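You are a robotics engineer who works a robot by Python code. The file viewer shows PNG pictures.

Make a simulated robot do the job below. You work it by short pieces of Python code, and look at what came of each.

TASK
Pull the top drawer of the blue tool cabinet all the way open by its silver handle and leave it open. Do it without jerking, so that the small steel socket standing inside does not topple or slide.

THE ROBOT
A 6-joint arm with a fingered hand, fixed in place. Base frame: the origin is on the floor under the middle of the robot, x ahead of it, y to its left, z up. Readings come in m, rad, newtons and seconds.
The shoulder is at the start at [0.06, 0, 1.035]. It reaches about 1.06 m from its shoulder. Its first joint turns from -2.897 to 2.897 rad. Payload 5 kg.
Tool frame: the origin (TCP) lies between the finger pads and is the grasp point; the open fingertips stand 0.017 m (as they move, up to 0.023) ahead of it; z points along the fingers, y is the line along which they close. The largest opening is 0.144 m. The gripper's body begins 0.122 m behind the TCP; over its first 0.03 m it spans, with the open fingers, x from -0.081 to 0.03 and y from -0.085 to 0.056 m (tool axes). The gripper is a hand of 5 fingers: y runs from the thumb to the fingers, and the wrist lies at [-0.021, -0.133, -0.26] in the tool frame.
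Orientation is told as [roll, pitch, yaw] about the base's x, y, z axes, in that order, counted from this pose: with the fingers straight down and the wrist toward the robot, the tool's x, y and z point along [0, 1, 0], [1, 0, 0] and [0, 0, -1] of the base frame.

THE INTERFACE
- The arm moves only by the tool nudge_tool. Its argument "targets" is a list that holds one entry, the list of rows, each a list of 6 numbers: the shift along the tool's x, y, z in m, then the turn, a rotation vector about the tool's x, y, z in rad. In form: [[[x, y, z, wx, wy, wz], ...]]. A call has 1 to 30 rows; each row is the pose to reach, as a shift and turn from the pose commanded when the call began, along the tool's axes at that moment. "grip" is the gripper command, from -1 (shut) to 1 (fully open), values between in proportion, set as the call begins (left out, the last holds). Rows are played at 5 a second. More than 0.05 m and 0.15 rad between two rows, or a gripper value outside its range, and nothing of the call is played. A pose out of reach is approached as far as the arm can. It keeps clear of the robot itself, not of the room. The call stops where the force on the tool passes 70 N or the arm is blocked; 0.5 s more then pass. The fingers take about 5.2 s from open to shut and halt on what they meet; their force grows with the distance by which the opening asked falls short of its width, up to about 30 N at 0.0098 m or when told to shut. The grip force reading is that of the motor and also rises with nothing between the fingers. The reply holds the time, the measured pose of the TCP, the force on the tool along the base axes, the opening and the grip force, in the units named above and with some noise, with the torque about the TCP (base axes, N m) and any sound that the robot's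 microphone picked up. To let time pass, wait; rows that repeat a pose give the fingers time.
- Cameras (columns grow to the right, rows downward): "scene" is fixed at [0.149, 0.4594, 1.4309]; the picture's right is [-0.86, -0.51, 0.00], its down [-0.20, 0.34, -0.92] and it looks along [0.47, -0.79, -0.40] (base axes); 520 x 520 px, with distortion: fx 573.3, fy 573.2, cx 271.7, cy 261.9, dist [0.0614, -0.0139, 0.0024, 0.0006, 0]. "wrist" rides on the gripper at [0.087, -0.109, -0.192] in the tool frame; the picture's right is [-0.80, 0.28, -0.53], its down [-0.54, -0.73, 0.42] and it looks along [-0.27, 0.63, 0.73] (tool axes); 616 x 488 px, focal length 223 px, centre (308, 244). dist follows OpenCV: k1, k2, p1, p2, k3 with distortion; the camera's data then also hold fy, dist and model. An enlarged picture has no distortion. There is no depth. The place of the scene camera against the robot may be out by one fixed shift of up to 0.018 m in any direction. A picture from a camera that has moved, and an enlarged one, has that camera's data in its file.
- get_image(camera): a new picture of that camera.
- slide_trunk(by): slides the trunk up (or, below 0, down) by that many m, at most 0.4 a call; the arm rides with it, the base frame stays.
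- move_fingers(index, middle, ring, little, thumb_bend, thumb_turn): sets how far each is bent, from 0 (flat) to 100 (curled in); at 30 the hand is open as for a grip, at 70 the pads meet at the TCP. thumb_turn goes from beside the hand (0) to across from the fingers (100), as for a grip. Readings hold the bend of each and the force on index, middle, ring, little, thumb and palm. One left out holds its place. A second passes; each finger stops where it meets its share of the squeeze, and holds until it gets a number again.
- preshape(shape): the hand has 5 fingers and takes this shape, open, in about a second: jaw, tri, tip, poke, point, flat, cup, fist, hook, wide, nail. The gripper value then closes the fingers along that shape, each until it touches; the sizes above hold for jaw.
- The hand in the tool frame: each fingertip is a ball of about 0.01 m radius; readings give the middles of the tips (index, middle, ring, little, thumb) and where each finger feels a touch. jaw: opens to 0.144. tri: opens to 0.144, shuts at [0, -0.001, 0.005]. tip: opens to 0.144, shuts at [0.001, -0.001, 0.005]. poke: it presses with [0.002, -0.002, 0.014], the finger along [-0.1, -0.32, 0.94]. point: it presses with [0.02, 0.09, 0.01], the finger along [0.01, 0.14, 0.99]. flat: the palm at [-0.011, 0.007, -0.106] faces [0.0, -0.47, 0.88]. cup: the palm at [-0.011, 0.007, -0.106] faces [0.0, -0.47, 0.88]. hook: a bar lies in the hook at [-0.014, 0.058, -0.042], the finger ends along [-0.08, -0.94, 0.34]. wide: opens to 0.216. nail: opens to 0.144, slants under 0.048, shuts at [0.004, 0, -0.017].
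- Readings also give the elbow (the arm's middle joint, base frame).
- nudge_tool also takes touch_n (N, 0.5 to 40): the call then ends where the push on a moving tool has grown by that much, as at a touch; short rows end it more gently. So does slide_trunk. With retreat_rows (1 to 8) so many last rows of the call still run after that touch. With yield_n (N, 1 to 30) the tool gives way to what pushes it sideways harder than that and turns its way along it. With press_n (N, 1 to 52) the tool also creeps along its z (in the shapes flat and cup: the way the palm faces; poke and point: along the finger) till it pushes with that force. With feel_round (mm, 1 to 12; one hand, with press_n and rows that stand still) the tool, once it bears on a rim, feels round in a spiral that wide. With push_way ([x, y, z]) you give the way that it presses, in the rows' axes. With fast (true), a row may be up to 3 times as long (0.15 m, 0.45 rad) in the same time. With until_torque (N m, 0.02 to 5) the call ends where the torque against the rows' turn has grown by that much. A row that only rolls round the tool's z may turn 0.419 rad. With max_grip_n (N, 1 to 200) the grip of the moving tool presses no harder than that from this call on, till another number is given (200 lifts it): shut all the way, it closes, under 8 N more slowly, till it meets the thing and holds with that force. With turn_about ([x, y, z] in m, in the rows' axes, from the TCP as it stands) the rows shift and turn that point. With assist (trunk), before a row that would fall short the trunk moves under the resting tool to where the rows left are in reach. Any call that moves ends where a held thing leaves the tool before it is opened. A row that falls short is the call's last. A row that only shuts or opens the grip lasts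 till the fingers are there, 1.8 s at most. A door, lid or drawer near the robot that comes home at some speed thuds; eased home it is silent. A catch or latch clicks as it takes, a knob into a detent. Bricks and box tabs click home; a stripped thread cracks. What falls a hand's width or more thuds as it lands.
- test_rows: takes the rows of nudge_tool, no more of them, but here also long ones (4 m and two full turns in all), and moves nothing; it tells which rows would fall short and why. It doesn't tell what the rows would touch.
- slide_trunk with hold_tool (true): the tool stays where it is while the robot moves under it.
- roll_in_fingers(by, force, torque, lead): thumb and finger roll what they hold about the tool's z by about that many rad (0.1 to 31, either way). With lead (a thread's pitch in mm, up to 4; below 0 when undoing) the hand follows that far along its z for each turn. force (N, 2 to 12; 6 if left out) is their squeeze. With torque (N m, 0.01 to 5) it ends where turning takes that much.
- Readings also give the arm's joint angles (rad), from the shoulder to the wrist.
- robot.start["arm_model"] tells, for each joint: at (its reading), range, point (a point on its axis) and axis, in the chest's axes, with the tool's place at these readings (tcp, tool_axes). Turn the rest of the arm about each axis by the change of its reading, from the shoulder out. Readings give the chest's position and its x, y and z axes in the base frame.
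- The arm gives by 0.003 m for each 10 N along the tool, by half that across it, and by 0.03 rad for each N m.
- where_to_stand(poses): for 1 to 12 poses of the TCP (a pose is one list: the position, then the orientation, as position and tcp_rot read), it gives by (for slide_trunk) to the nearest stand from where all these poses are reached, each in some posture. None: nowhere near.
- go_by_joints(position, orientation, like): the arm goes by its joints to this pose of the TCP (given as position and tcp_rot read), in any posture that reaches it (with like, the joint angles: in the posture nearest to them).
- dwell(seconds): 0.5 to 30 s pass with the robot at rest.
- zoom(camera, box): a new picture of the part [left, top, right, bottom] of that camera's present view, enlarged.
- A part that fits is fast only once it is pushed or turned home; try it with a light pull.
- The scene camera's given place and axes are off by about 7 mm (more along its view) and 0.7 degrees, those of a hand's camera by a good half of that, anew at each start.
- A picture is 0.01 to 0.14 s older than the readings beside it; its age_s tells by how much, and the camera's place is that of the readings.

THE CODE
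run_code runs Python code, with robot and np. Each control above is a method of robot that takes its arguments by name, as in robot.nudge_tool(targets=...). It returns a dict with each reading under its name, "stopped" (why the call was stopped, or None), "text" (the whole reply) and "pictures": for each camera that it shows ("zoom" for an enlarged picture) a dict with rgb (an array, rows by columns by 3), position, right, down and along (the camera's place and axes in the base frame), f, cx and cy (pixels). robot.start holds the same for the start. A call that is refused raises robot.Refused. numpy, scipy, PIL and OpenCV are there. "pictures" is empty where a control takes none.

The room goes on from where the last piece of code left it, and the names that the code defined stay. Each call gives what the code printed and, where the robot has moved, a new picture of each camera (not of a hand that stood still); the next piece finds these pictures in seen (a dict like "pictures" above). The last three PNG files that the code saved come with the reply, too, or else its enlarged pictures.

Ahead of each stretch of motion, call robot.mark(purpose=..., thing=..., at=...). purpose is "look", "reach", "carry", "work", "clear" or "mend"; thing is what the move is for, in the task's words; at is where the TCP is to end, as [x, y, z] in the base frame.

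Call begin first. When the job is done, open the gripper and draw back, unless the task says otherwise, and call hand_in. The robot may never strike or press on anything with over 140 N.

Request:
begin()

```text
The code runs in /workdir/runs/start0.
time_s: 0.0
position: [0.298, -0.4491, 1.1116]
tcp_rot: [0.0, 0.0, -0.001]
wrist_force: [0.2, 0.2, 0.7]
moment: [0.05, 0.0, 0.01]
finger_gap: 0.1435
grip_force: 0.0
shape: jaw
bend: [30.0, 30.0, 30.0, 30.0, 30.0, 97.0]
finger forces: [0.0, 0.0, 0.0, 0.0, 0.0, 0.1]
fingertips: [[0.0085, 0.081, 0.0051], [-0.0161, 0.082, 0.006], [-0.0397, 0.0828, -0.0001], [-0.0616, 0.0799, -0.0264], [-0.0001, -0.0831, 0.0022]]
joint angles: [1.349, 0.084, 0.0, 1.613, 0.175, 1.595, -1.944]
elbow: [0.0715, -0.0681, 1.3827]
trunk travel left (down, up): [-0.444, 0.146]
chest position: [0.0005, -0.0011, 1.0343]
chest axes: [[1.0, 0.0004, 0.0], [-0.0004, 1.0, 0.0008], [0.0, -0.0008, 1.0]]
at 0 s; pictures: scene, wrist
```

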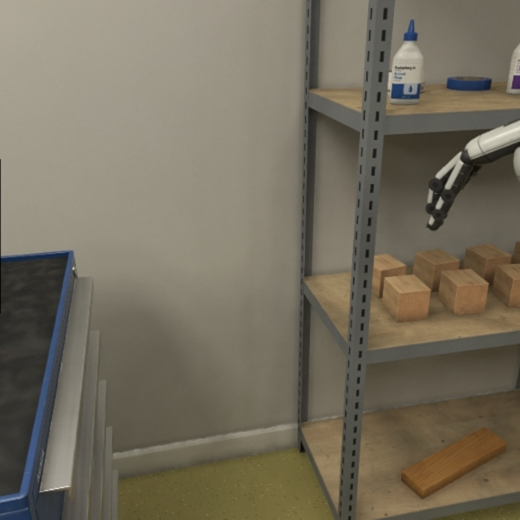

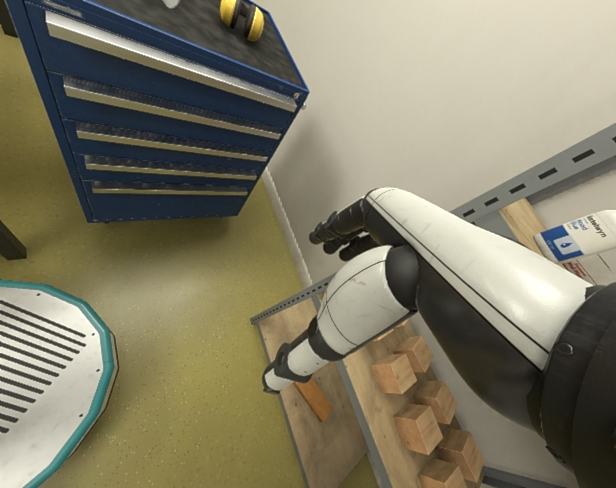

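```python
s=robot.start
for k,v in s.items():
    if k not in('pictures','text'): print(k,v)
for c,p in s['pictures'].items():
    print(c,{k:v for k,v in p.items() if k!='rgb'})
z1=robot.zoom(camera='scene',box=[0,230,200,520])
z2=robot.zoom(camera='wrist',box=[0,0,330,240])
for z in (z1,z2):
    print({k:(v if k!='rgb' else v.shape) for k,v in z['pictures']['zoom'].items()})
```

```text
stopped None
time_s 0.0
position [0.298, -0.4491, 1.1116]
tcp_rot [0.0, 0.0, -0.001]
wrist_force [0.2, 0.2, 0.7]
moment [0.05, 0.0, 0.01]
finger_gap 0.1435
grip_force 0.0
shape jaw
bend [30.0, 30.0, 30.0, 30.0, 30.0, 97.0]
finger forces [0.0, 0.0, 0.0, 0.0, 0.0, 0.1]
fingertips [[0.0085, 0.081, 0.0051], [-0.0161, 0.082, 0.006], [-0.0397, 0.0828, -0.0001], [-0.0616, 0.0799, -0.0264], [-0.0001, -0.0831, 0.0022]]
joint angles [1.349, 0.084, 0.0, 1.613, 0.175, 1.595, -1.944]
elbow [0.0715, -0.0681, 1.3827]
trunk travel left (down, up) [-0.444, 0.146]
chest position [0.0005, -0.0011, 1.0343]
chest axes [[1.0, 0.0004, 0.0], [-0.0004, 1.0, 0.0008], [0.0, -0.0008, 1.0]]
arm_model {'at': [1.34914, 0.08378, 0.0, 1.61338, 0.17436, 1.59523, -1.94342], 'range': [[-2.86234, 2.86234], [-1.46608, 2.05949], [0.0, 0.0], [0.03491, 2.56563], [-2.86234, 2.86234], [-2.86234, 2.86234], [-3.00197, 3.00197]], 'point': [[0.06, 0.0007, -0.1714], [0.06, 0.0008, 0.0002], [0.0619, -0.0078, 0.106], [0.0751, -0.0659, 0.3495], [0.1048, -0.1977, 0.3719], [0.1656, -0.4677, 0.3369], [0.2077, -0.4678, 0.281]], 'axis': [[0.0, -0.0008, -1.0], [0.9755, 0.2198, -0.0002], [0.0, 0.0, 0.0], [0.9755, 0.2198, -0.0002], [0.218, -0.9679, -0.1253], [0.9452, -0.315, 0.0862], [0.6018, -0.0006, -0.7987]], 'slides': [False, False, False, False, False, False, False], 'tcp': [0.2989, -0.4466, 0.0767], 'tool_axes': [[-0.0002, 1.0, -0.0009],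 [1.0, 0.0002, 0.0], [0.0, -0.0009, -1.0]]}
scene {'position': array([0.149 , 0.4594, 1.4309]), 'right': array([-0.86  , -0.5103,  0.    ]), 'down': array([-0.2021,  0.3406, -0.9182]), 'along': array([ 0.4686, -0.7897, -0.396 ]), 'f': 573.3, 'cx': 271.7, 'cy': 261.9, 'fy': 573.2, 'dist': array([ 0.0614, -0.0139,  0.0024,  0.0006,  0.    ]), 'model': 'radial', 'age_s': 0.098}
wrist {'position': array([ 0.1897, -0.3608,  1.3007]), 'right': array([ 0.286 , -0.7961,  0.5334]), 'down': array([-0.7243, -0.544 , -0.4235]), 'along': array([ 0.6274, -0.2651, -0.7322]), 'f': 222.9, 'cx': 308.0, 'cy': 244.0, 'age_s': 0.112}
{'position': array([0.149 , 0.4594, 1.4309]), 'right': array([-0.86  , -0.5103,  0.    ]), 'down': array([-0.2021,  0.3406, -0.9182]), 'along': array([ 0.4686, -0.7897, -0.396 ]), 'f': 1042.1, 'cx': 487.6, 'cy': 57.8, 'age_s': 0.098, 'rgb': (520, 520, 3)}
{'position': array([ 0.1897, -0.3608,  1.3007]), 'right': array([ 0.286 , -0.7961,  0.5334]), 'down': array([-0.7243, -0.544 , -0.4235]), 'along': array([ 0.6274, -0.2651, -0.7322]), 'f': 416.0, 'cx': 574.9, 'cy': 455.5, 'age_s': 0.112, 'rgb': (488, 616, 3)}
at 0 s; pictures: 002_zoom.png, 003_zoom.png
```

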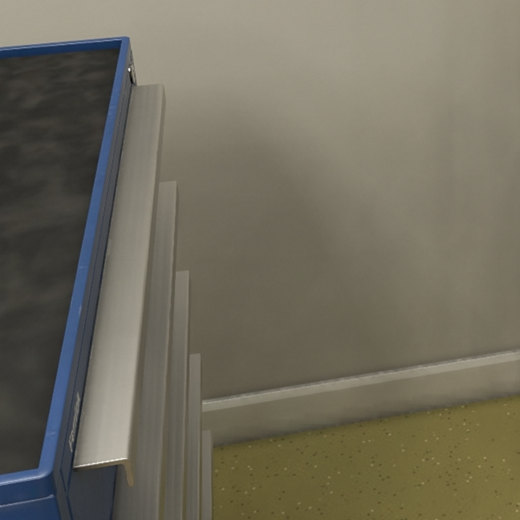

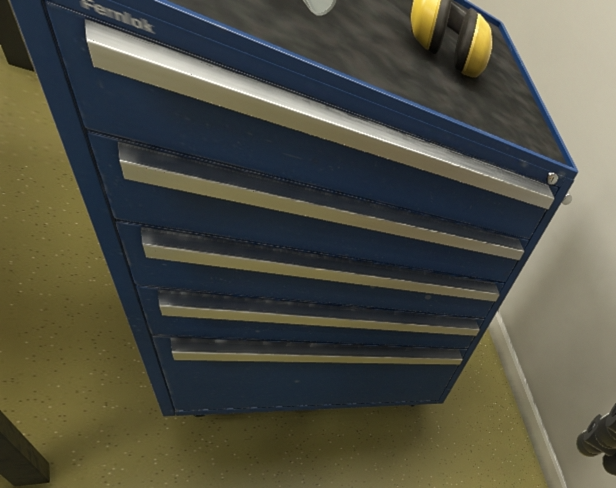

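```python
from PIL import Image
Z={}
def zm(name,cam,box):
    r=robot.zoom(camera=cam,box=box); Z[name]=r['pictures']['zoom']; 
    print(name,{k:(v if k!='rgb' else v.shape) for k,v in Z[name].items()})
zm('sn','scene',[20,440,100,520])
zm('sf','scene',[45,240,125,320])
zm('wn','wrist',[20,0,120,80])
```

```text
sn {'position': array([0.149 , 0.4594, 1.4309]), 'right': array([-0.86  , -0.5103,  0.    ]), 'down': array([-0.2021,  0.3406, -0.9182]), 'along': array([ 0.4686, -0.7897, -0.396 ]), 'f': 3781.9, 'cx': 1633.1, 'cy': -1151.8, 'age_s': 0.098, 'rgb': (520, 520, 3)}
sf {'position': array([0.149 , 0.4594, 1.4309]), 'right': array([-0.86  , -0.5103,  0.    ]), 'down': array([-0.2021,  0.3406, -0.9182]), 'along': array([ 0.4686, -0.7897, -0.396 ]), 'f': 3742.6, 'cx': 1470.4, 'cy': 143.1, 'age_s': 0.098, 'rgb': (520, 520, 3)}
wn {'position': array([ 0.1897, -0.3608,  1.3007]), 'right': array([ 0.286 , -0.7961,  0.5334]), 'down': array([-0.7243, -0.544 , -0.4235]), 'along': array([ 0.6274, -0.2651, -0.7322]), 'f': 1359.5, 'cx': 1759.8, 'cy': 1488.4, 'age_s': 0.112, 'rgb': (488, 616, 3)}
at 0 s; pictures: 004_zoom.png, 005_zoom.png, 006_zoom.png
```

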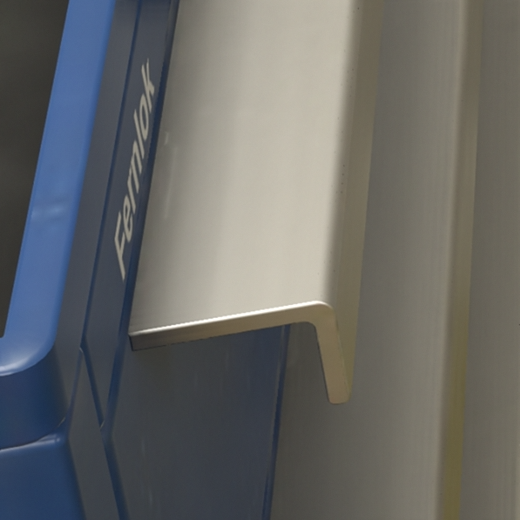

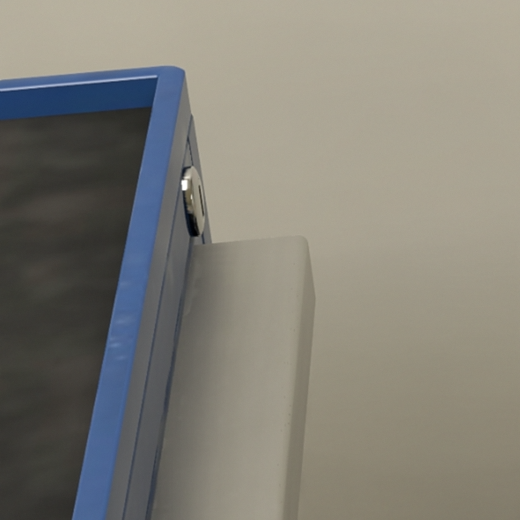

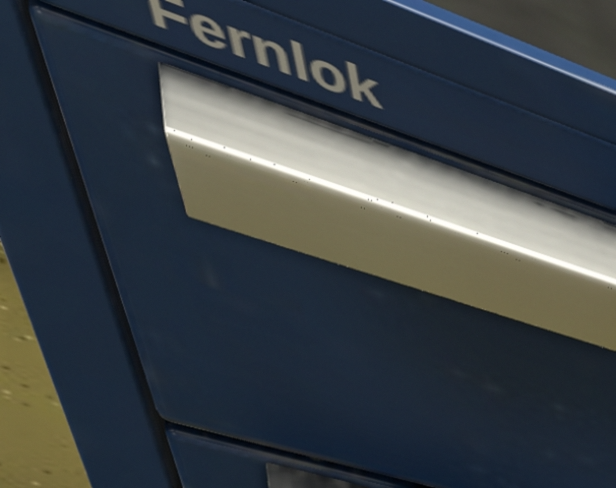

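```python
zm('wf','wrist',[230,70,330,150])
```

```text
wf {'position': array([ 0.1897, -0.3608,  1.3007]), 'right': array([ 0.286 , -0.7961,  0.5334]), 'down': array([-0.7243, -0.544 , -0.4235]), 'along': array([ 0.6274, -0.2651, -0.7322]), 'f': 1359.5, 'cx': 478.8, 'cy': 1061.4, 'age_s': 0.112, 'rgb': (488, 616, 3)}
at 0 s; pictures: 007_zoom.png
```

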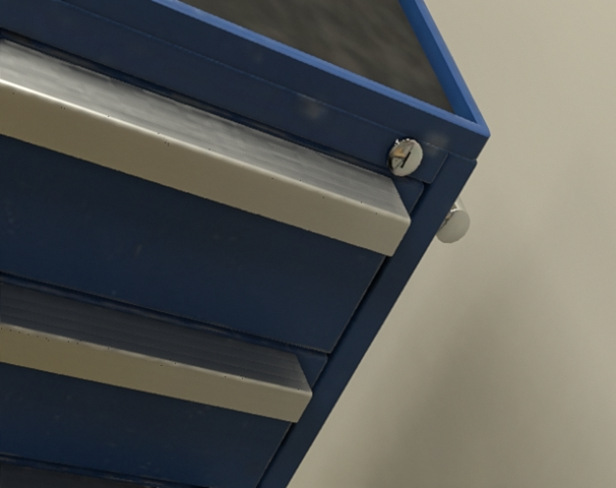

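```python
np.set_printoptions(precision=4,suppress=True)
def ray(p,u,v):
    d=np.array(p['along'])+np.array(p['right'])*(u-p['cx'])/p['f']+np.array(p['down'])*(v-p['cy'])/p['f']
    return np.array(p['position']),d/np.linalg.norm(d)
def tri(*rs):
    A=np.zeros((3,3));b=np.zeros(3)
    for o,d in rs:
        M=np.eye(3)-np.outer(d,d);A+=M;b+=M@o
    x=np.linalg.solve(A,b)
    return x,[round(float(np.linalg.norm(np.cross(x-o,d))),4) for o,d in rs]
def proj(p,x):
    d=np.array(x)-p['position'];z=d@p['along']
    return np.array([p['cx']+p['f']*(d@p['right'])/z,p['cy']+p['f']*(d@p['down'])/z])
pairs={'near root':(('sn',130,334),('wn',160,64)),
'near corner':(('sn',331,302),('wn',165,128)),
'near lip':(('sn',350,401),('wn',188,216)),
'far root':(('sf',194,246),('wf',392,178)),
'far corner':(('sf',306,236),('wf',411,220)),
'far lip':(('sf',315,293),('wf',393,256)),
'lock':(('sf',197,201),('wf',407,158)),
'topcorner':(('sf',183,68),('wf',489,135))}
P={}
for k,(a,b) in pairs.items():
    P[k],e=tri(ray(Z[a[0]],*a[1:]),ray(Z[b[0]],*b[1:]));print(k,P[k],e)
```

```text
near root [0.6324 0.1576 0.9221] [0.0059, 0.0059]
near corner [0.6084 0.1342 0.9228] [0.005, 0.005]
near lip [0.6079 0.134  0.8992] [0.0052, 0.0052]
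far root [ 1.0352 -0.2532  0.9266] [0.0095, 0.0095]
far corner [ 1.01   -0.2761  0.9271] [0.0093, 0.0093]
far lip [ 1.0102 -0.2774  0.9054] [0.0105, 0.0105]
lock [ 1.0335 -0.2554  0.9415] [0.0095, 0.0095]
topcorner [ 1.0669 -0.2844  0.9684] [0.0104, 0.0104]
at 0 s; pictures: none, as the robot has not moved
```

```python
import cv2
from scipy.spatial.transform import Rotation as Rot, Slerp
from scipy.optimize import least_squares
S0=s['pictures']['scene'];W0=s['pictures']['wrist']
def sray(u,v,p=S0):
    K=np.array([[p['f'],0,p['cx']],[0,p['fy'],p['cy']],[0,0,1]])
    x,y=cv2.undistortPoints(np.array([[[u,v]]],float),K,p['dist'])[0,0]
    d=p['along']+x*p['right']+y*p['down'];return p['position'],d/np.linalg.norm(d)
def onz(r,z): o,d=r;return o+d*(z-o[2])/d[2]
print('back post foot',onz(sray(303,450),0),onz(ray(W0,252,321),0))
print('wall',onz(sray(120,476),0),onz(ray(W0,268,185),0))
# bearings of posts
for uv in [(380,20),(365,250),(348,500),(312,20),(304,400)]:
    o,d=sray(*uv);print(uv,d[:2]/np.linalg.norm(d[:2]))
print('block',tri(sray(406,283),ray(W0,398,370)))
print('plank',tri(sray(420,487),ray(W0,305,380)))
Image.fromarray(W0['rgb']).resize((1232,976),Image.LANCZOS).save('w0.png')
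Image.fromarray(S0['rgb']).resize((1040,1040),Image.LANCZOS).save('s0.png')
```

```text
back post foot [ 0.883 -0.996  0.   ] [ 0.582  -0.6858  0.    ]
wall [ 1.3555 -0.5758  0.    ] [ 1.5848 -0.3213  0.    ]
(380, 20) [ 0.3568 -0.9342]
(365, 250) [ 0.3541 -0.9352]
(348, 500) [ 0.3557 -0.9346]
(312, 20) [ 0.4542 -0.8909]
(304, 400) [ 0.4507 -0.8927]
block (array([ 0.5389, -1.1138,  0.6682]), [0.0666, 0.0666])
plank (array([ 0.4877, -1.2297, -0.1793]), [0.0283, 0.0283])
at 0 s; pictures: w0.png, s0.png
```

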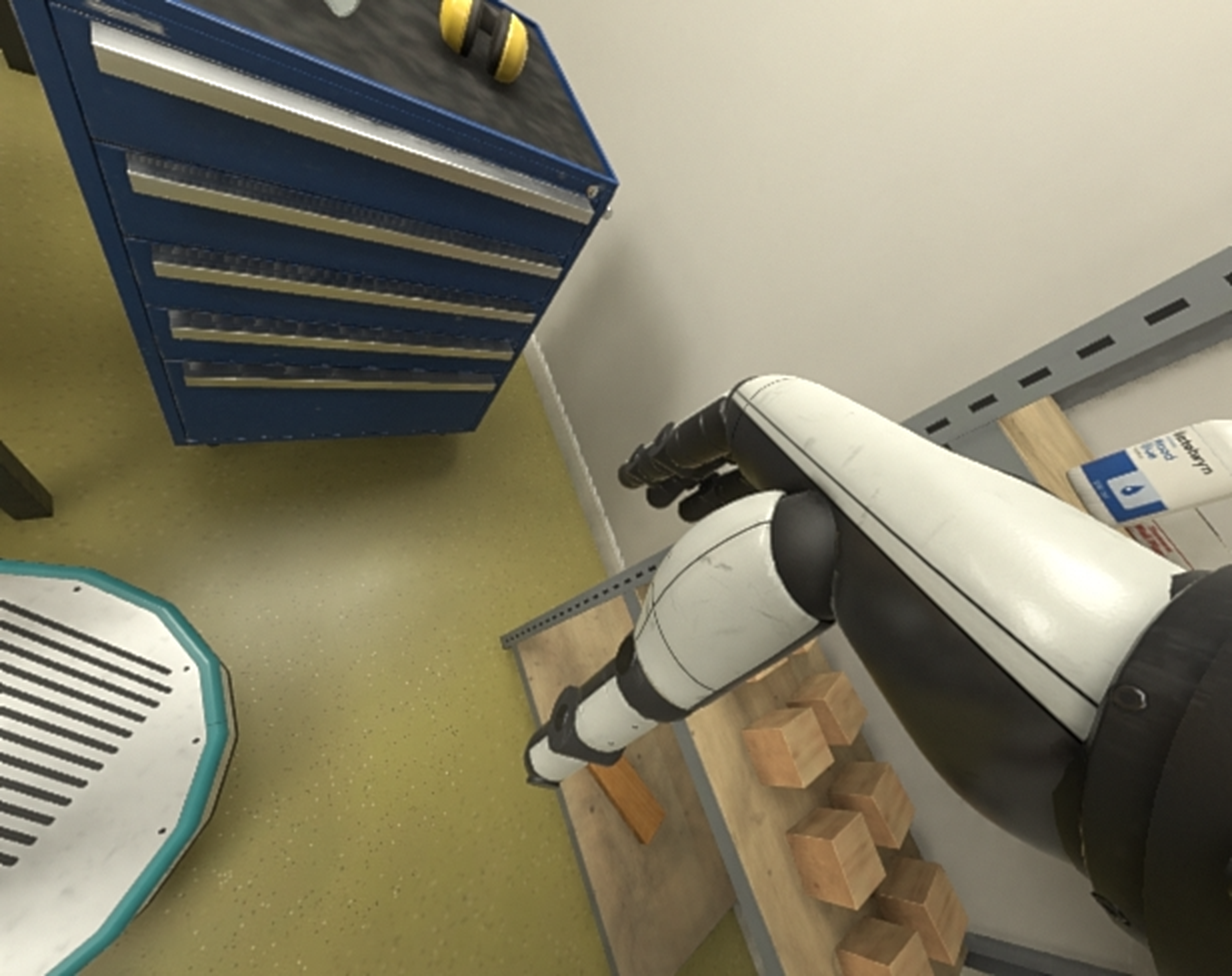

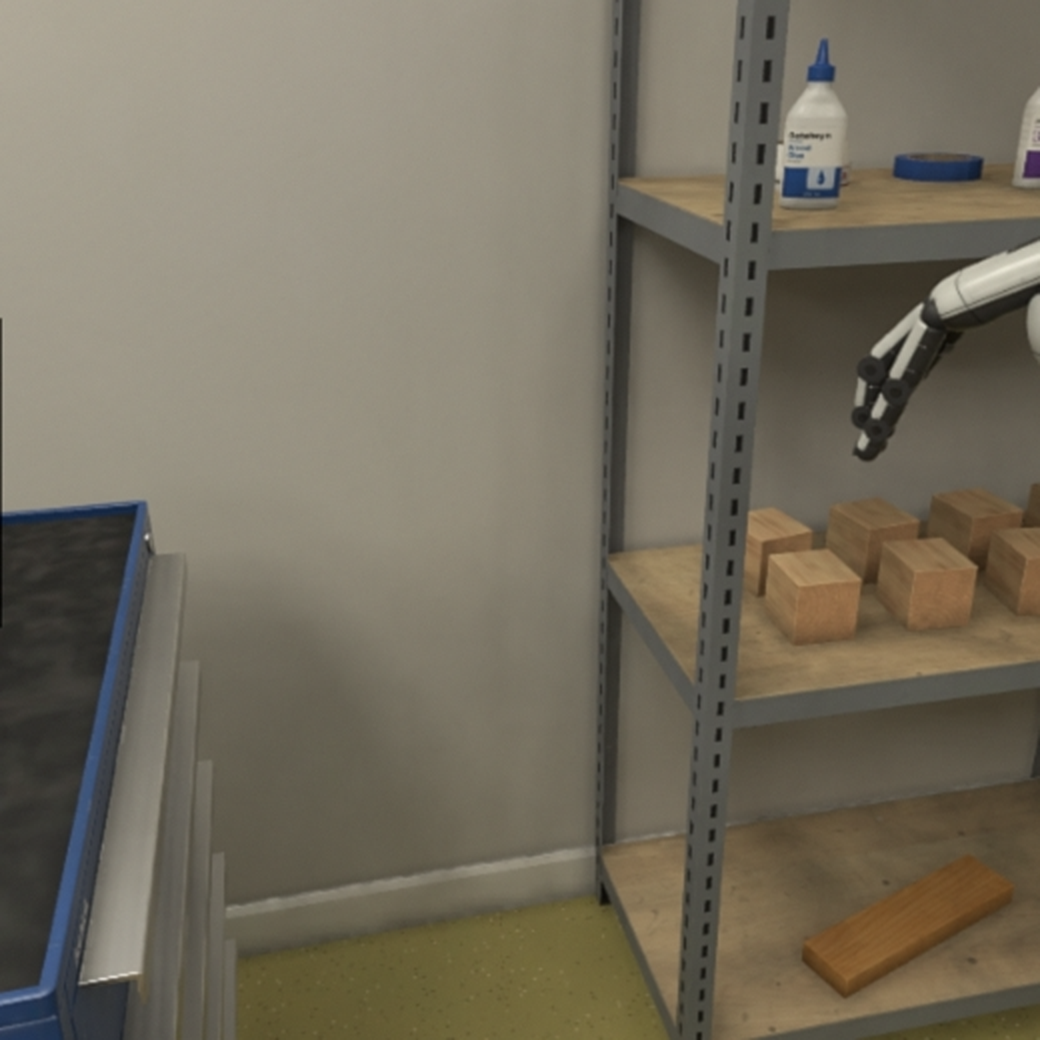

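```python
am=s['arm_model'];q0=np.array(am['at']);rng=np.array(am['range']);PT=np.array(am['point']);AX=np.array(am['axis'])
chest0=np.array(s['chest position'])
R0=np.array([[0,1,0],[1,0,0],[0,0,-1.]]).T
def rpy2R(r): return Rot.from_euler('xyz',r).as_matrix()@R0
def R2rpy(R): return Rot.from_matrix(R@R0.T).as_euler('xyz')
def fk(q,chest=chest0,pts=False):
    R=np.eye(3);p=np.zeros(3);out=[]
    for i in range(7):
        out.append(R@PT[i]+p+chest)
        if i==2: continue
        Ri=Rot.from_rotvec(AX[i]/np.linalg.norm(AX[i])*(q[i]-q0[i])).as_matrix()
        p=p+R@(PT[i]-Ri@PT[i]);R=R@Ri
    T=R@np.array(am['tcp'])+p+chest;RR=R@np.array(am['tool_axes']).T
    return (T,RR,out) if pts else (T,RR)
idx=[0,1,3,4,5,6]
def ik(p,R,qs,chest=chest0):
    def f(x):
        q=np.zeros(7);q[idx]=x;T,RR=fk(q,chest)
        return np.r_[T-p,0.3*Rot.from_matrix(RR@R.T).as_rotvec()]
    r=least_squares(f,np.clip(np.array(qs)[idx],rng[idx,0]+1e-4,rng[idx,1]-1e-4),bounds=(rng[idx,0],rng[idx,1]))
    q=np.zeros(7);q[idx]=r.x;return q,np.linalg.norm(r.fun)
tt=P['near corner']-P['far corner'];tt[2]=0;tt/=np.linalg.norm(tt)
up=np.array([0,0,1.]);nn=np.cross(tt,up);print(tt,nn)
C=(P['near corner']+P['far corner'])/2
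def Rhook(a,nn=nn):  # a: tool z above the horizontal
    z=nn*np.cos(a)+up*np.sin(a);y=-up*np.cos(a)+nn*np.sin(a);return np.c_[np.cross(y,z),y,z]
bar=np.array([-0.014,0.058,-0.042])
rs=np.random.RandomState(0)
for a in (0.0,0.35):
    R=Rhook(a);p=C-up*0.03-R@bar
    sols=[]
    for k in range(40):
        q,e=ik(p,R,np.r_[0.5,0.5,0,1.2,rs.uniform(-2.8,2.8,3)])
        if e<1e-4 and not any(np.abs(q-x).max()<0.02 for x in sols): sols.append(q)
    for q in sols:
        print('a',a,'sol',q)
        for d in (0.1,0.2,0.3,0.4,0.45,0.5):
            q,e=ik(p-nn*d,R,q);print('   ',d,q,round(e,4))
```

```text
[-0.6995  0.7146  0.    ] [ 0.7146  0.6995 -0.    ]
a 0.0 sol [0.3553 0.7135 0.     1.4321 0.8677 1.0661 1.0033]
    0.1 [0.5089 0.6229 0.     1.5859 0.8229 1.1744 0.8353] 0.0
    0.2 [0.6777 0.5743 0.     1.6669 0.7262 1.3048 0.6909] 0.0
    0.3 [0.8535 0.5672 0.     1.6788 0.5951 1.451  0.5598] 0.0
    0.4 [1.0258 0.6015 0.     1.6221 0.4435 1.6105 0.4365] 0.0
    0.45 [1.1076 0.6342 0.     1.5674 0.363  1.6959 0.3766] 0.0
    0.5 [1.1854 0.6774 0.     1.4945 0.2801 1.7864 0.3171] 0.0
a 0.0 sol [ 0.3553  0.7138  0.      1.4319 -1.7    -1.066  -1.5645]
    0.1 [ 0.5089  0.6232  0.      1.5857 -1.6761 -1.1743 -1.6638] 0.0
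    0.2 [ 0.6777  0.5746  0.      1.6667 -1.6854 -1.3047 -1.7209] 0.0
    0.3 [ 0.8534  0.5675  0.      1.6786 -1.7116 -1.4508 -1.7471] 0.0
    0.4 [ 1.0257  0.6018  0.      1.6219 -1.7385 -1.6102 -1.7457] 0.0
    0.45 [ 1.1076  0.6345  0.      1.5673 -1.7471 -1.6956 -1.7337] 0.0
    0.5 [ 1.1853  0.6777  0.      1.4943 -1.7493 -1.7862 -1.7125] 0.0
a 0.35 sol [0.4334 0.8    0.     1.5275 1.2293 1.3061 0.4981]
    0.1 [0.5958 0.7385 0.     1.6421 1.0874 1.4483 0.3867] 0.0
    0.2 [0.7695 0.7146 0.     1.6867 0.9137 1.5954 0.2928] 0.0
    0.3 [0.9448 0.7276 0.     1.6627 0.7215 1.7511 0.2077] 0.0
    0.4 [1.1114 0.7778 0.     1.5695 0.5209 1.9222 0.1244] 0.0
    0.45 [1.1889 0.8174 0.     1.4957 0.4183 2.017  0.081 ] 0.0
    0.5 [1.2618 0.8676 0.     1.4021 0.313  2.121  0.0342] 0.0
a 0.35 sol [ 0.4334  0.8003  0.      1.5272 -1.1814 -1.306  -1.9127]
    0.1 [ 0.5957  0.7388  0.      1.6419 -1.2212 -1.4482 -1.9221] 0.0
    0.2 [ 0.7694  0.7149  0.      1.6865 -1.2806 -1.5952 -1.9017] 0.0
    0.3 [ 0.9447  0.7279  0.      1.6625 -1.3399 -1.7509 -1.854 ] 0.0
    0.4 [ 1.1113  0.7781  0.      1.5693 -1.378  -1.922  -1.7745] 0.0
    0.45 [ 1.1888  0.8177  0.      1.4955 -1.3817 -2.0167 -1.7192] 0.0
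    0.5 [ 1.2617  0.8678  0.      1.4019 -1.3702 -2.1208 -1.6492] 0.0
at 0 s; pictures: none, as the robot has not moved
```

```python
robot.mark(purpose='reach',thing='silver handle of the top drawer',at=[0.84,-0.03,0.96])
r=robot.preshape(shape='hook');print(r['text'])
zm('h1','scene',[400,90,520,250])
zm('h2','wrist',[230,140,480,340])
```

```text
time_s: 1.6
position: [0.2991, -0.4481, 1.1104]
tcp_rot: [0.0, 0.0, -0.001]
wrist_force: [-0.2, -0.3, 0.2]
moment: [0.03, -0.03, 0.02]
finger_gap: 0.0398
grip_force: 0.1
shape: hook
bend: [58.0, 51.0, 53.0, 63.0, 76.0, 14.0]
finger forces: [0.0, 0.0, 0.0, 0.1, 0.0, 0.0]
fingertips: [[0.0119, 0.0483, -0.0228], [-0.0148, 0.0537, -0.0133], [-0.0399, 0.0489, -0.0191], [-0.0673, 0.036, -0.0395], [0.0695, 0.0686, -0.0593]]
joint angles: [1.349, 0.084, 0.0, 1.613, 0.173, 1.597, -1.944]
elbow: [0.0715, -0.0681, 1.3827]
trunk travel left (down, up): [-0.444, 0.146]
chest position: [0.0005, -0.0011, 1.0343]
chest axes: [[1.0, 0.0, 0.0], [0.0, 1.0, 0.0008], [0.0, -0.0008, 1.0]]
h1 {'position': array([0.149 , 0.4594, 1.4309]), 'right': array([-0.86  , -0.5103,  0.    ]), 'down': array([-0.2021,  0.3406, -0.9182]), 'along': array([ 0.4686, -0.7897, -0.396 ]), 'f': 1875.2, 'cx': -349.9, 'cy': 558.9, 'age_s': 0.1, 'rgb': (520, 520, 3)}
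h2 {'position': array([ 0.19  , -0.3606,  1.3019]), 'right': array([ 0.2843, -0.7969,  0.533 ]), 'down': array([-0.7254, -0.5423, -0.424 ]), 'along': array([ 0.6269, -0.2661, -0.7323]), 'f': 543.8, 'cx': 193.3, 'cy': 253.8, 'age_s': 0.114, 'rgb': (488, 616, 3)}
at 2 s; pictures: scene, wrist, 009_zoom.png, 010_zoom.png
```

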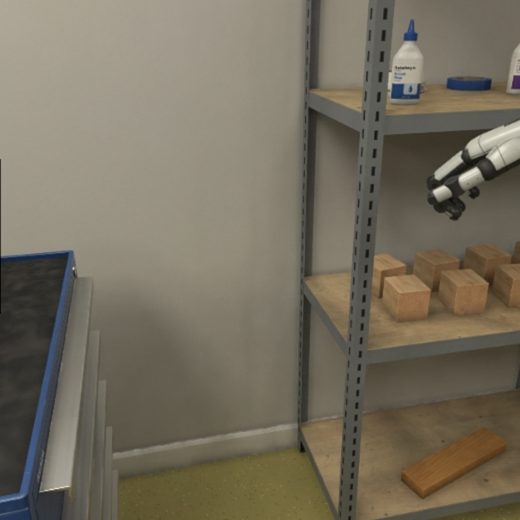

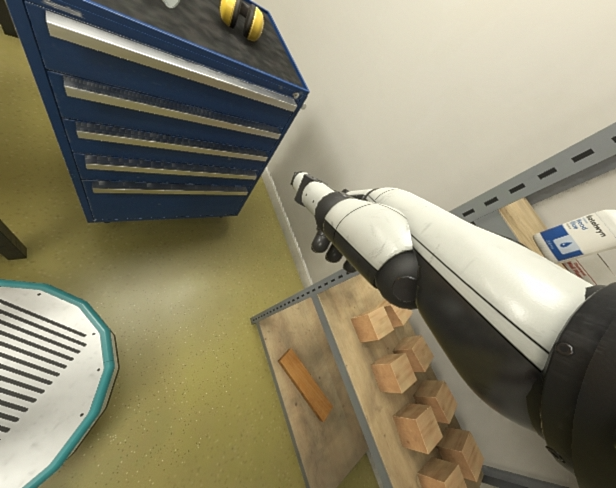

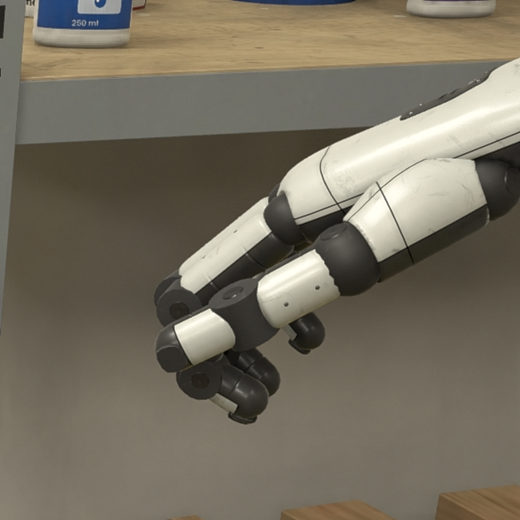

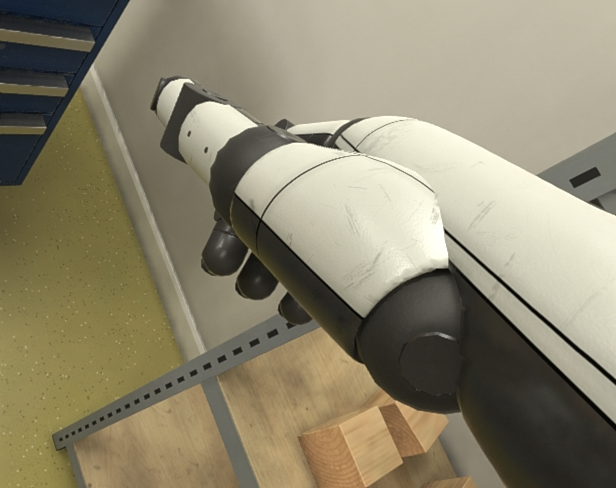

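```python
def pose(r): return np.array(r['position']),rpy2R(r['tcp_rot'])
def tips(r):
    p,R=pose(r);return np.array(r['fingertips'])@R.T+p
def overlay(pic,pts,name,rad=0.0085,sc=2):
    im=cv2.resize(pic['rgb'].copy(),None,fx=sc,fy=sc,interpolation=cv2.INTER_CUBIC)
    for x in pts:
        u=proj(pic,x)*sc;z=(x-pic['position'])@pic['along']
        cv2.circle(im,(int(u[0]),int(u[1])),int(rad*pic['f']/z*sc),(255,0,0),1);cv2.circle(im,(int(u[0]),int(u[1])),2,(255,0,0),-1)
    Image.fromarray(im).save(name)
overlay(Z['h1'],tips(r),'o1.png');overlay(Z['h2'],tips(r),'o2.png')
def onpl(r,n,c): o,d=r;return o+d*(c-o@n)/(d@n)
B=np.c_[nn,tt,up]
for k,uv in dict(root=(130,334),rootb=(133,350),inner=(313,321),lipin=(329,403),lipout=(351,401),corner=(331,300)).items():
    print(k,onpl(ray(Z['sn'],*uv),tt,P['near corner']@tt)@B)
zz=z2['pictures']['zoom']
for k,uv in dict(c1=(87,40),l1=(93,66),c2=(119,157),l2=(123,175),c3=(142,243)).items():
    print(k,onpl(ray(zz,*uv),nn,P['near corner']@nn)@B)
print('top corners',onz(ray(zz,577,172),0.968)@B,onz(ray(zz,503,2),0.968)@B)
print(C@B)
```

```text
root [ 0.5641 -0.3296  0.9292]
rootb [ 0.5641 -0.3296  0.9255]
inner [ 0.534  -0.3296  0.9251]
lipin [ 0.5338 -0.3296  0.9058]
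lipout [ 0.5301 -0.3296  0.9054]
corner [ 0.5304 -0.3296  0.9291]
c1 [ 0.5286 -0.3266  0.9172]
l1 [ 0.5286 -0.3256  0.8937]
c2 [ 0.5286 -0.3258  0.7953]
l2 [ 0.5286 -0.3248  0.7715]
c3 [ 0.5286 -0.3243  0.6657]
top corners [ 0.5421 -0.9282  0.968 ] [ 1.0783 -0.9628  0.968 ]
[ 0.5286 -0.6167  0.9249]
at 2 s; pictures: o1.png, o2.png
```

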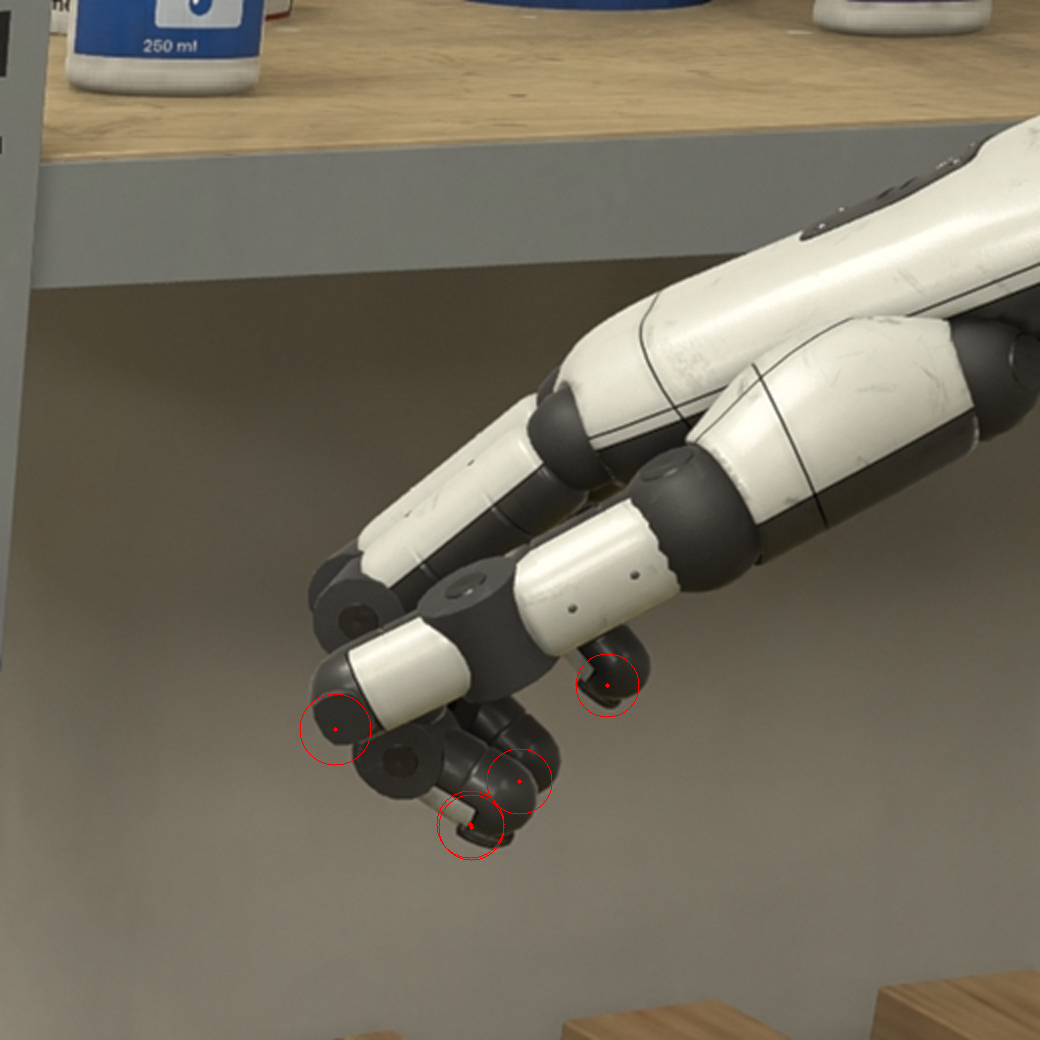

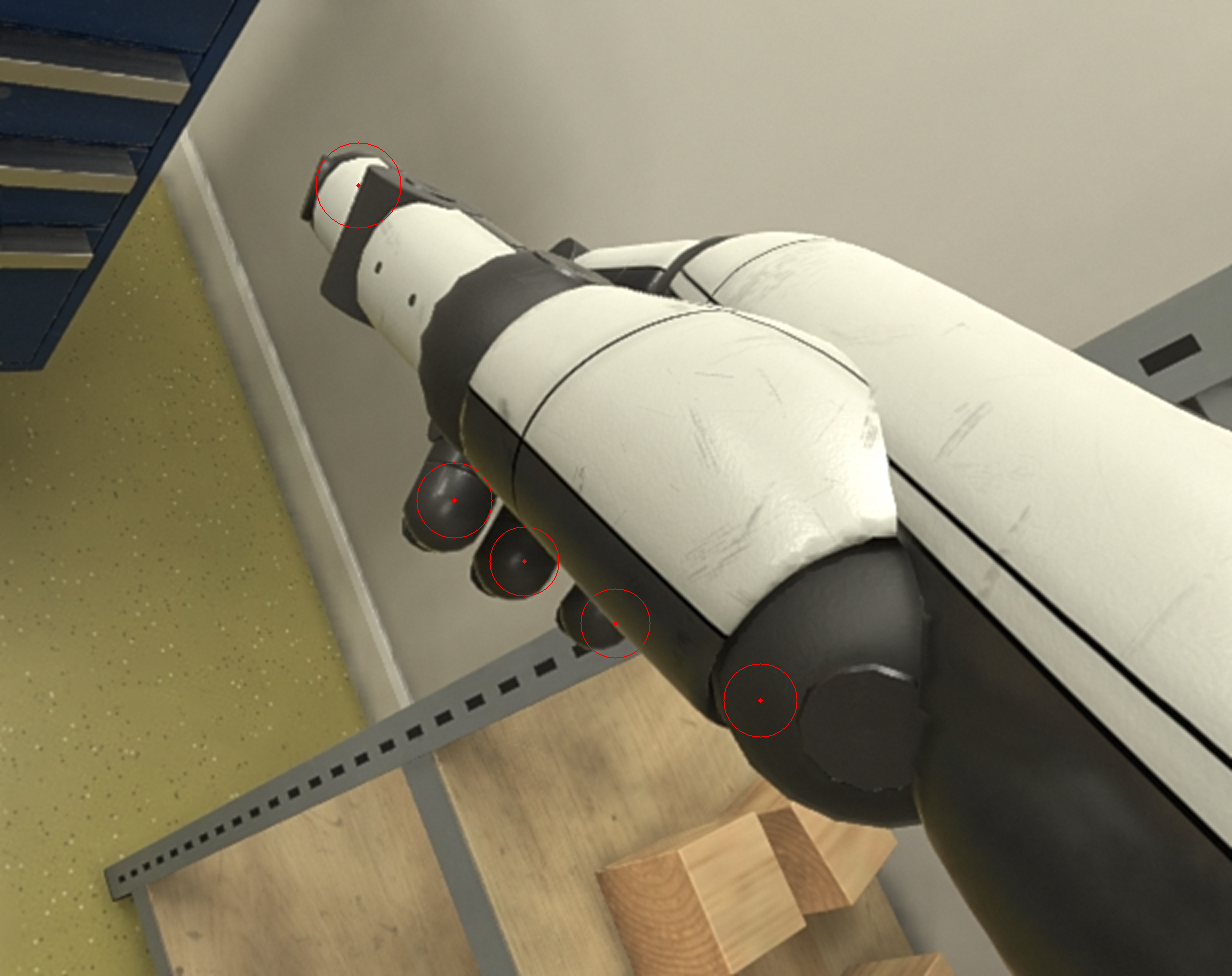

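```python
FT=np.array(r['fingertips'])
def rows_for(poses,p0,Ra):
    return [list(map(float,np.r_[Ra.T@(p-p0),Rot.from_matrix(Ra.T@R).as_rotvec()])) for p,R in poses]
def Rg(a,yaw,roll=0,nn_=None):
    n_=nn if nn_ is None else nn_
    return Rot.from_rotvec(n_*roll).as_matrix()@Rot.from_rotvec(up*yaw).as_matrix()@Rhook(a,n_)
for a,yw in((0.3,0),(0.3,0.07),(0.35,0.07),(0.4,0.07)):
    print(a,yw);print((FT-FT[1])@Rg(a,yw).T@B)
RG=Rg(0.33,0.07)
pre=B@np.array([0.45,-0.612,0.877])-RG@FT[1]
pc,Rc=np.array([0.2988,-0.4485,1.111]),rpy2R([0,0,-0.001])
sl=Slerp([0,1],Rot.from_matrix([Rc,RG]));print('turn',Rot.from_matrix(Rc.T@RG).magnitude(),pre)
N=30;ss=[(lambda x:x*x*(3-2*x))((i+1)/N) for i in range(N)]
poses=[(pc+(pre-pc)*u,sl(u).as_matrix()) for u in ss]
q=np.array(r['joint angles'])
for i,(p,R) in enumerate(poses):
    q,e=ik(p,R,q)
    if i%3==2:
        T,RR,o=fk(q,pts=True);print(i,q,round(e,4),'j6',o[5]@B,'cam',(p+R@[0.087,-0.109,-0.192])@B)
rows=rows_for(poses,pc,Rc)
print(robot.test_rows(targets=[rows])['text'])
```

```text
0.3 0
[[-0.0107 -0.0267  0.0024]
 [ 0.      0.      0.    ]
 [-0.007   0.0251  0.0029]
 [-0.0303  0.0525  0.0092]
 [-0.0395 -0.0843 -0.0278]]
0.3 0.07
[[-0.0088 -0.0274  0.0024]
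 [ 0.      0.      0.    ]
 [-0.0087  0.0246  0.0029]
 [-0.0339  0.0503  0.0092]
 [-0.0335 -0.0869 -0.0278]]
0.35 0.07
[[-0.0089 -0.0274  0.0018]
 [ 0.      0.      0.    ]
 [-0.0088  0.0245  0.0025]
 [-0.0343  0.0502  0.0076]
 [-0.0321 -0.0868 -0.0298]]
0.4 0.07
[[-0.009  -0.0274  0.0013]
 [ 0.      0.      0.    ]
 [-0.0089  0.0245  0.0022]
 [-0.0346  0.0502  0.0061]
 [-0.0306 -0.0867 -0.0316]]
turn 2.6598206097451556 [ 0.7575 -0.136   0.9321]
2 [ 1.3141  0.1008  0.      1.6011  0.15    1.5954 -1.8442] 0.0 j6 [-0.1977 -0.4649  1.368 ] cam [-0.1006 -0.4046  1.3054]
5 [ 1.2233  0.1532  0.      1.5674  0.0939  1.6087 -1.5918] 0.0 j6 [-0.1657 -0.5012  1.356 ] cam [-0.0589 -0.4435  1.3088]
8 [ 1.1132  0.2514  0.      1.509   0.044   1.6566 -1.265 ] 0.0 j6 [-0.1241 -0.5518  1.3288] cam [-0.0055 -0.5041  1.3039]
11 [ 1.0116  0.3828  0.      1.4452  0.0476  1.7222 -0.9222] 0.0 j6 [-0.0799 -0.6042  1.2819] cam [ 0.0476 -0.5773  1.2807]
14 [ 0.9257  0.5174  0.      1.4092  0.1352  1.7591 -0.5862] 0.0 j6 [-0.0354 -0.6445  1.2167] cam [ 0.0937 -0.648   1.2341]
17 [ 0.848   0.6299  0.      1.4214  0.307   1.7354 -0.2717] 0.0 j6 [ 0.0108 -0.6635  1.1427] cam [ 0.1329 -0.7011  1.1681]
20 [ 0.77    0.7132  0.      1.4696  0.5315  1.6631 -0.0048] 0.0 j6 [ 0.0592 -0.6616  1.0731] cam [ 0.1683 -0.7292  1.0956]
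23 [0.6924 0.7714 0.     1.5226 0.7589 1.5809 0.1926] 0.0 j6 [ 0.106  -0.6474  1.0189] cam [ 0.2008 -0.7359  1.0319]
26 [0.6299 0.8082 0.     1.5575 0.9333 1.5202 0.3143] 0.0 j6 [ 0.1419 -0.6324  0.9854] cam [ 0.2258 -0.7321  0.9886]
29 [0.6046 0.8214 0.     1.5688 1.0015 1.4976 0.3571] 0.0 j6 [ 0.1561 -0.626   0.974 ] cam [ 0.2359 -0.7291  0.973 ]
every row is in reach
fingertips at the last pose, as now bent (base frame): [[0.761, -0.146, 0.879], [0.749, -0.121, 0.876], [0.726, -0.11, 0.879], [0.69, -0.11, 0.886], [0.787, -0.206, 0.847]]
at 2 s; pictures: scene, wrist
```

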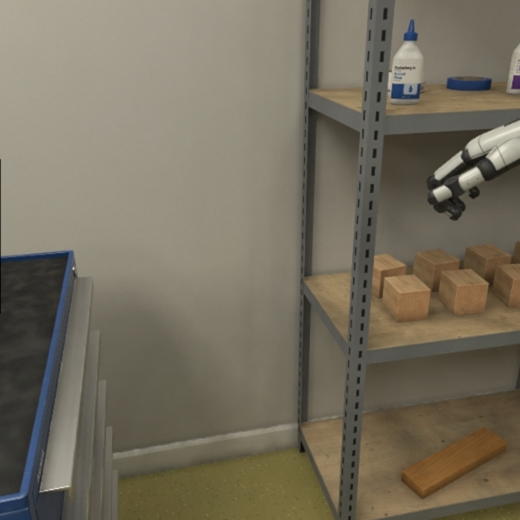

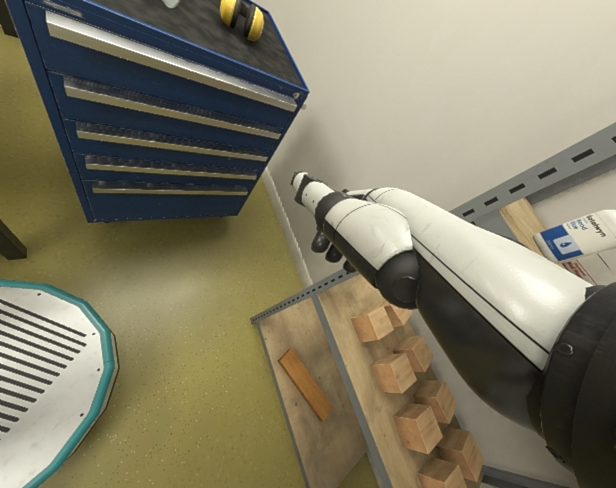

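```python
robot.mark(purpose='reach',thing='silver handle of the top drawer',at=pre.tolist())
r=robot.nudge_tool(targets=[rows]);print(r['text'])
pc,Rc=pre.copy(),RG.copy()
print(pre,R2rpy(RG));print(tips(r)@B)
zm('s1','scene',[40,300,200,460])
```

```text
time_s: 8.8
position: [0.7568, -0.1358, 0.9328]
tcp_rot: [3.14, 1.244, 0.845]
wrist_force: [-0.2, -0.5, -0.5]
moment: [-0.01, 0.06, -0.05]
finger_gap: 0.0398
grip_force: 0.0
shape: hook
bend: [59.0, 52.0, 58.0, 67.0, 78.0, 13.0]
finger forces: [0.0, 0.0, 0.0, 0.1, 0.0, 0.1]
fingertips: [[0.0127, 0.0469, -0.0231], [-0.0152, 0.0516, -0.0137], [-0.0397, 0.0437, -0.0218], [-0.0665, 0.0305, -0.043], [0.0695, 0.0684, -0.059]]
joint angles: [0.604, 0.815, 0.0, 1.573, 0.995, 1.497, 0.358]
elbow: [0.2952, -0.1612, 1.2476]
joints allow a turn about the tool's z of: [1.222, -2.443]
trunk travel left (down, up): [-0.444, 0.146]
chest position: [0.0018, 0.0007, 1.0343]
chest axes: [[1.0, 0.0, -0.0013], [0.0, 1.0, 0.0006], [0.0013, -0.0006, 1.0]]
[ 0.7575 -0.136   0.9321] [3.1416 1.2408 0.8447]
[[ 0.44   -0.6396  0.881 ]
 [ 0.4483 -0.611   0.8795]
 [ 0.4364 -0.5873  0.8844]
 [ 0.4102 -0.5623  0.8901]
 [ 0.417  -0.6982  0.8491]]
s1 {'position': array([0.149 , 0.4594, 1.4309]), 'right': array([-0.86  , -0.5103,  0.    ]), 'down': array([-0.2021,  0.3406, -0.9182]), 'along': array([ 0.4686, -0.7897, -0.396 ]), 'f': 1879.1, 'cx': 752.6, 'cy': -123.0, 'age_s': 0.092, 'rgb': (520, 520, 3)}
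at 9 s; pictures: scene, wrist, 015_zoom.png
```

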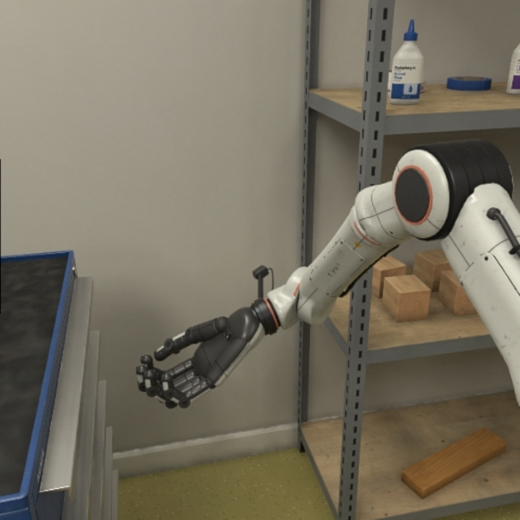

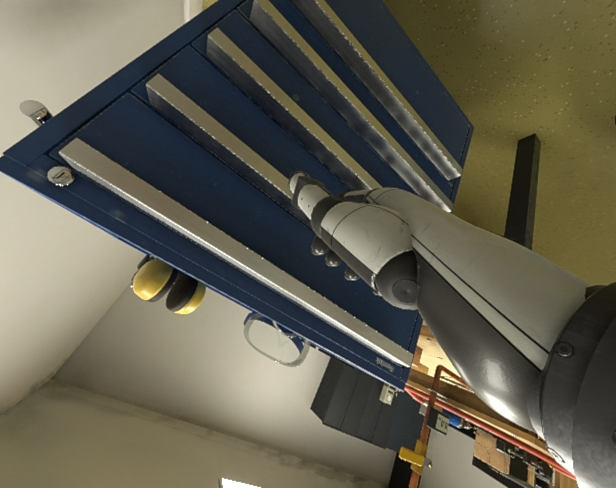

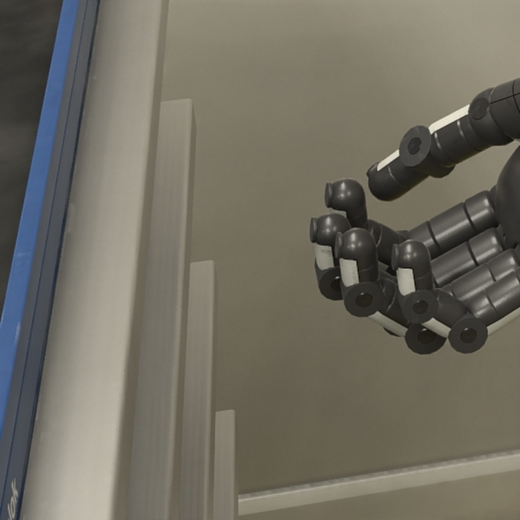

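```python
r1=r
zm('wf2','wrist',[20,120,120,200])
zm('wn2','wrist',[350,320,450,400])
zm('s2','scene',[120,335,205,420])
```

```text
wf2 {'position': array([ 0.6802, -0.3545,  0.9736]), 'right': array([-0.8714,  0.2153, -0.4408]), 'down': array([-0.296 ,  0.4859,  0.8224]), 'along': array([ 0.3913,  0.8471, -0.3597]), 'f': 1359.5, 'cx': 1759.8, 'cy': 756.4, 'age_s': 0.106, 'rgb': (488, 616, 3)}
wn2 {'position': array([ 0.6802, -0.3545,  0.9736]), 'right': array([-0.8714,  0.2153, -0.4408]), 'down': array([-0.296 ,  0.4859,  0.8224]), 'along': array([ 0.3913,  0.8471, -0.3597]), 'f': 1359.5, 'cx': -253.2, 'cy': -463.6, 'age_s': 0.106, 'rgb': (488, 616, 3)}
s2 {'position': array([0.149 , 0.4594, 1.4309]), 'right': array([-0.86  , -0.5103,  0.    ]), 'down': array([-0.2021,  0.3406, -0.9182]), 'along': array([ 0.4686, -0.7897, -0.396 ]), 'f': 3522.8, 'cx': 927.5, 'cy': -445.5, 'age_s': 0.092, 'rgb': (520, 520, 3)}
at 9 s; pictures: 017_zoom.png, 018_zoom.png, 019_zoom.png
```

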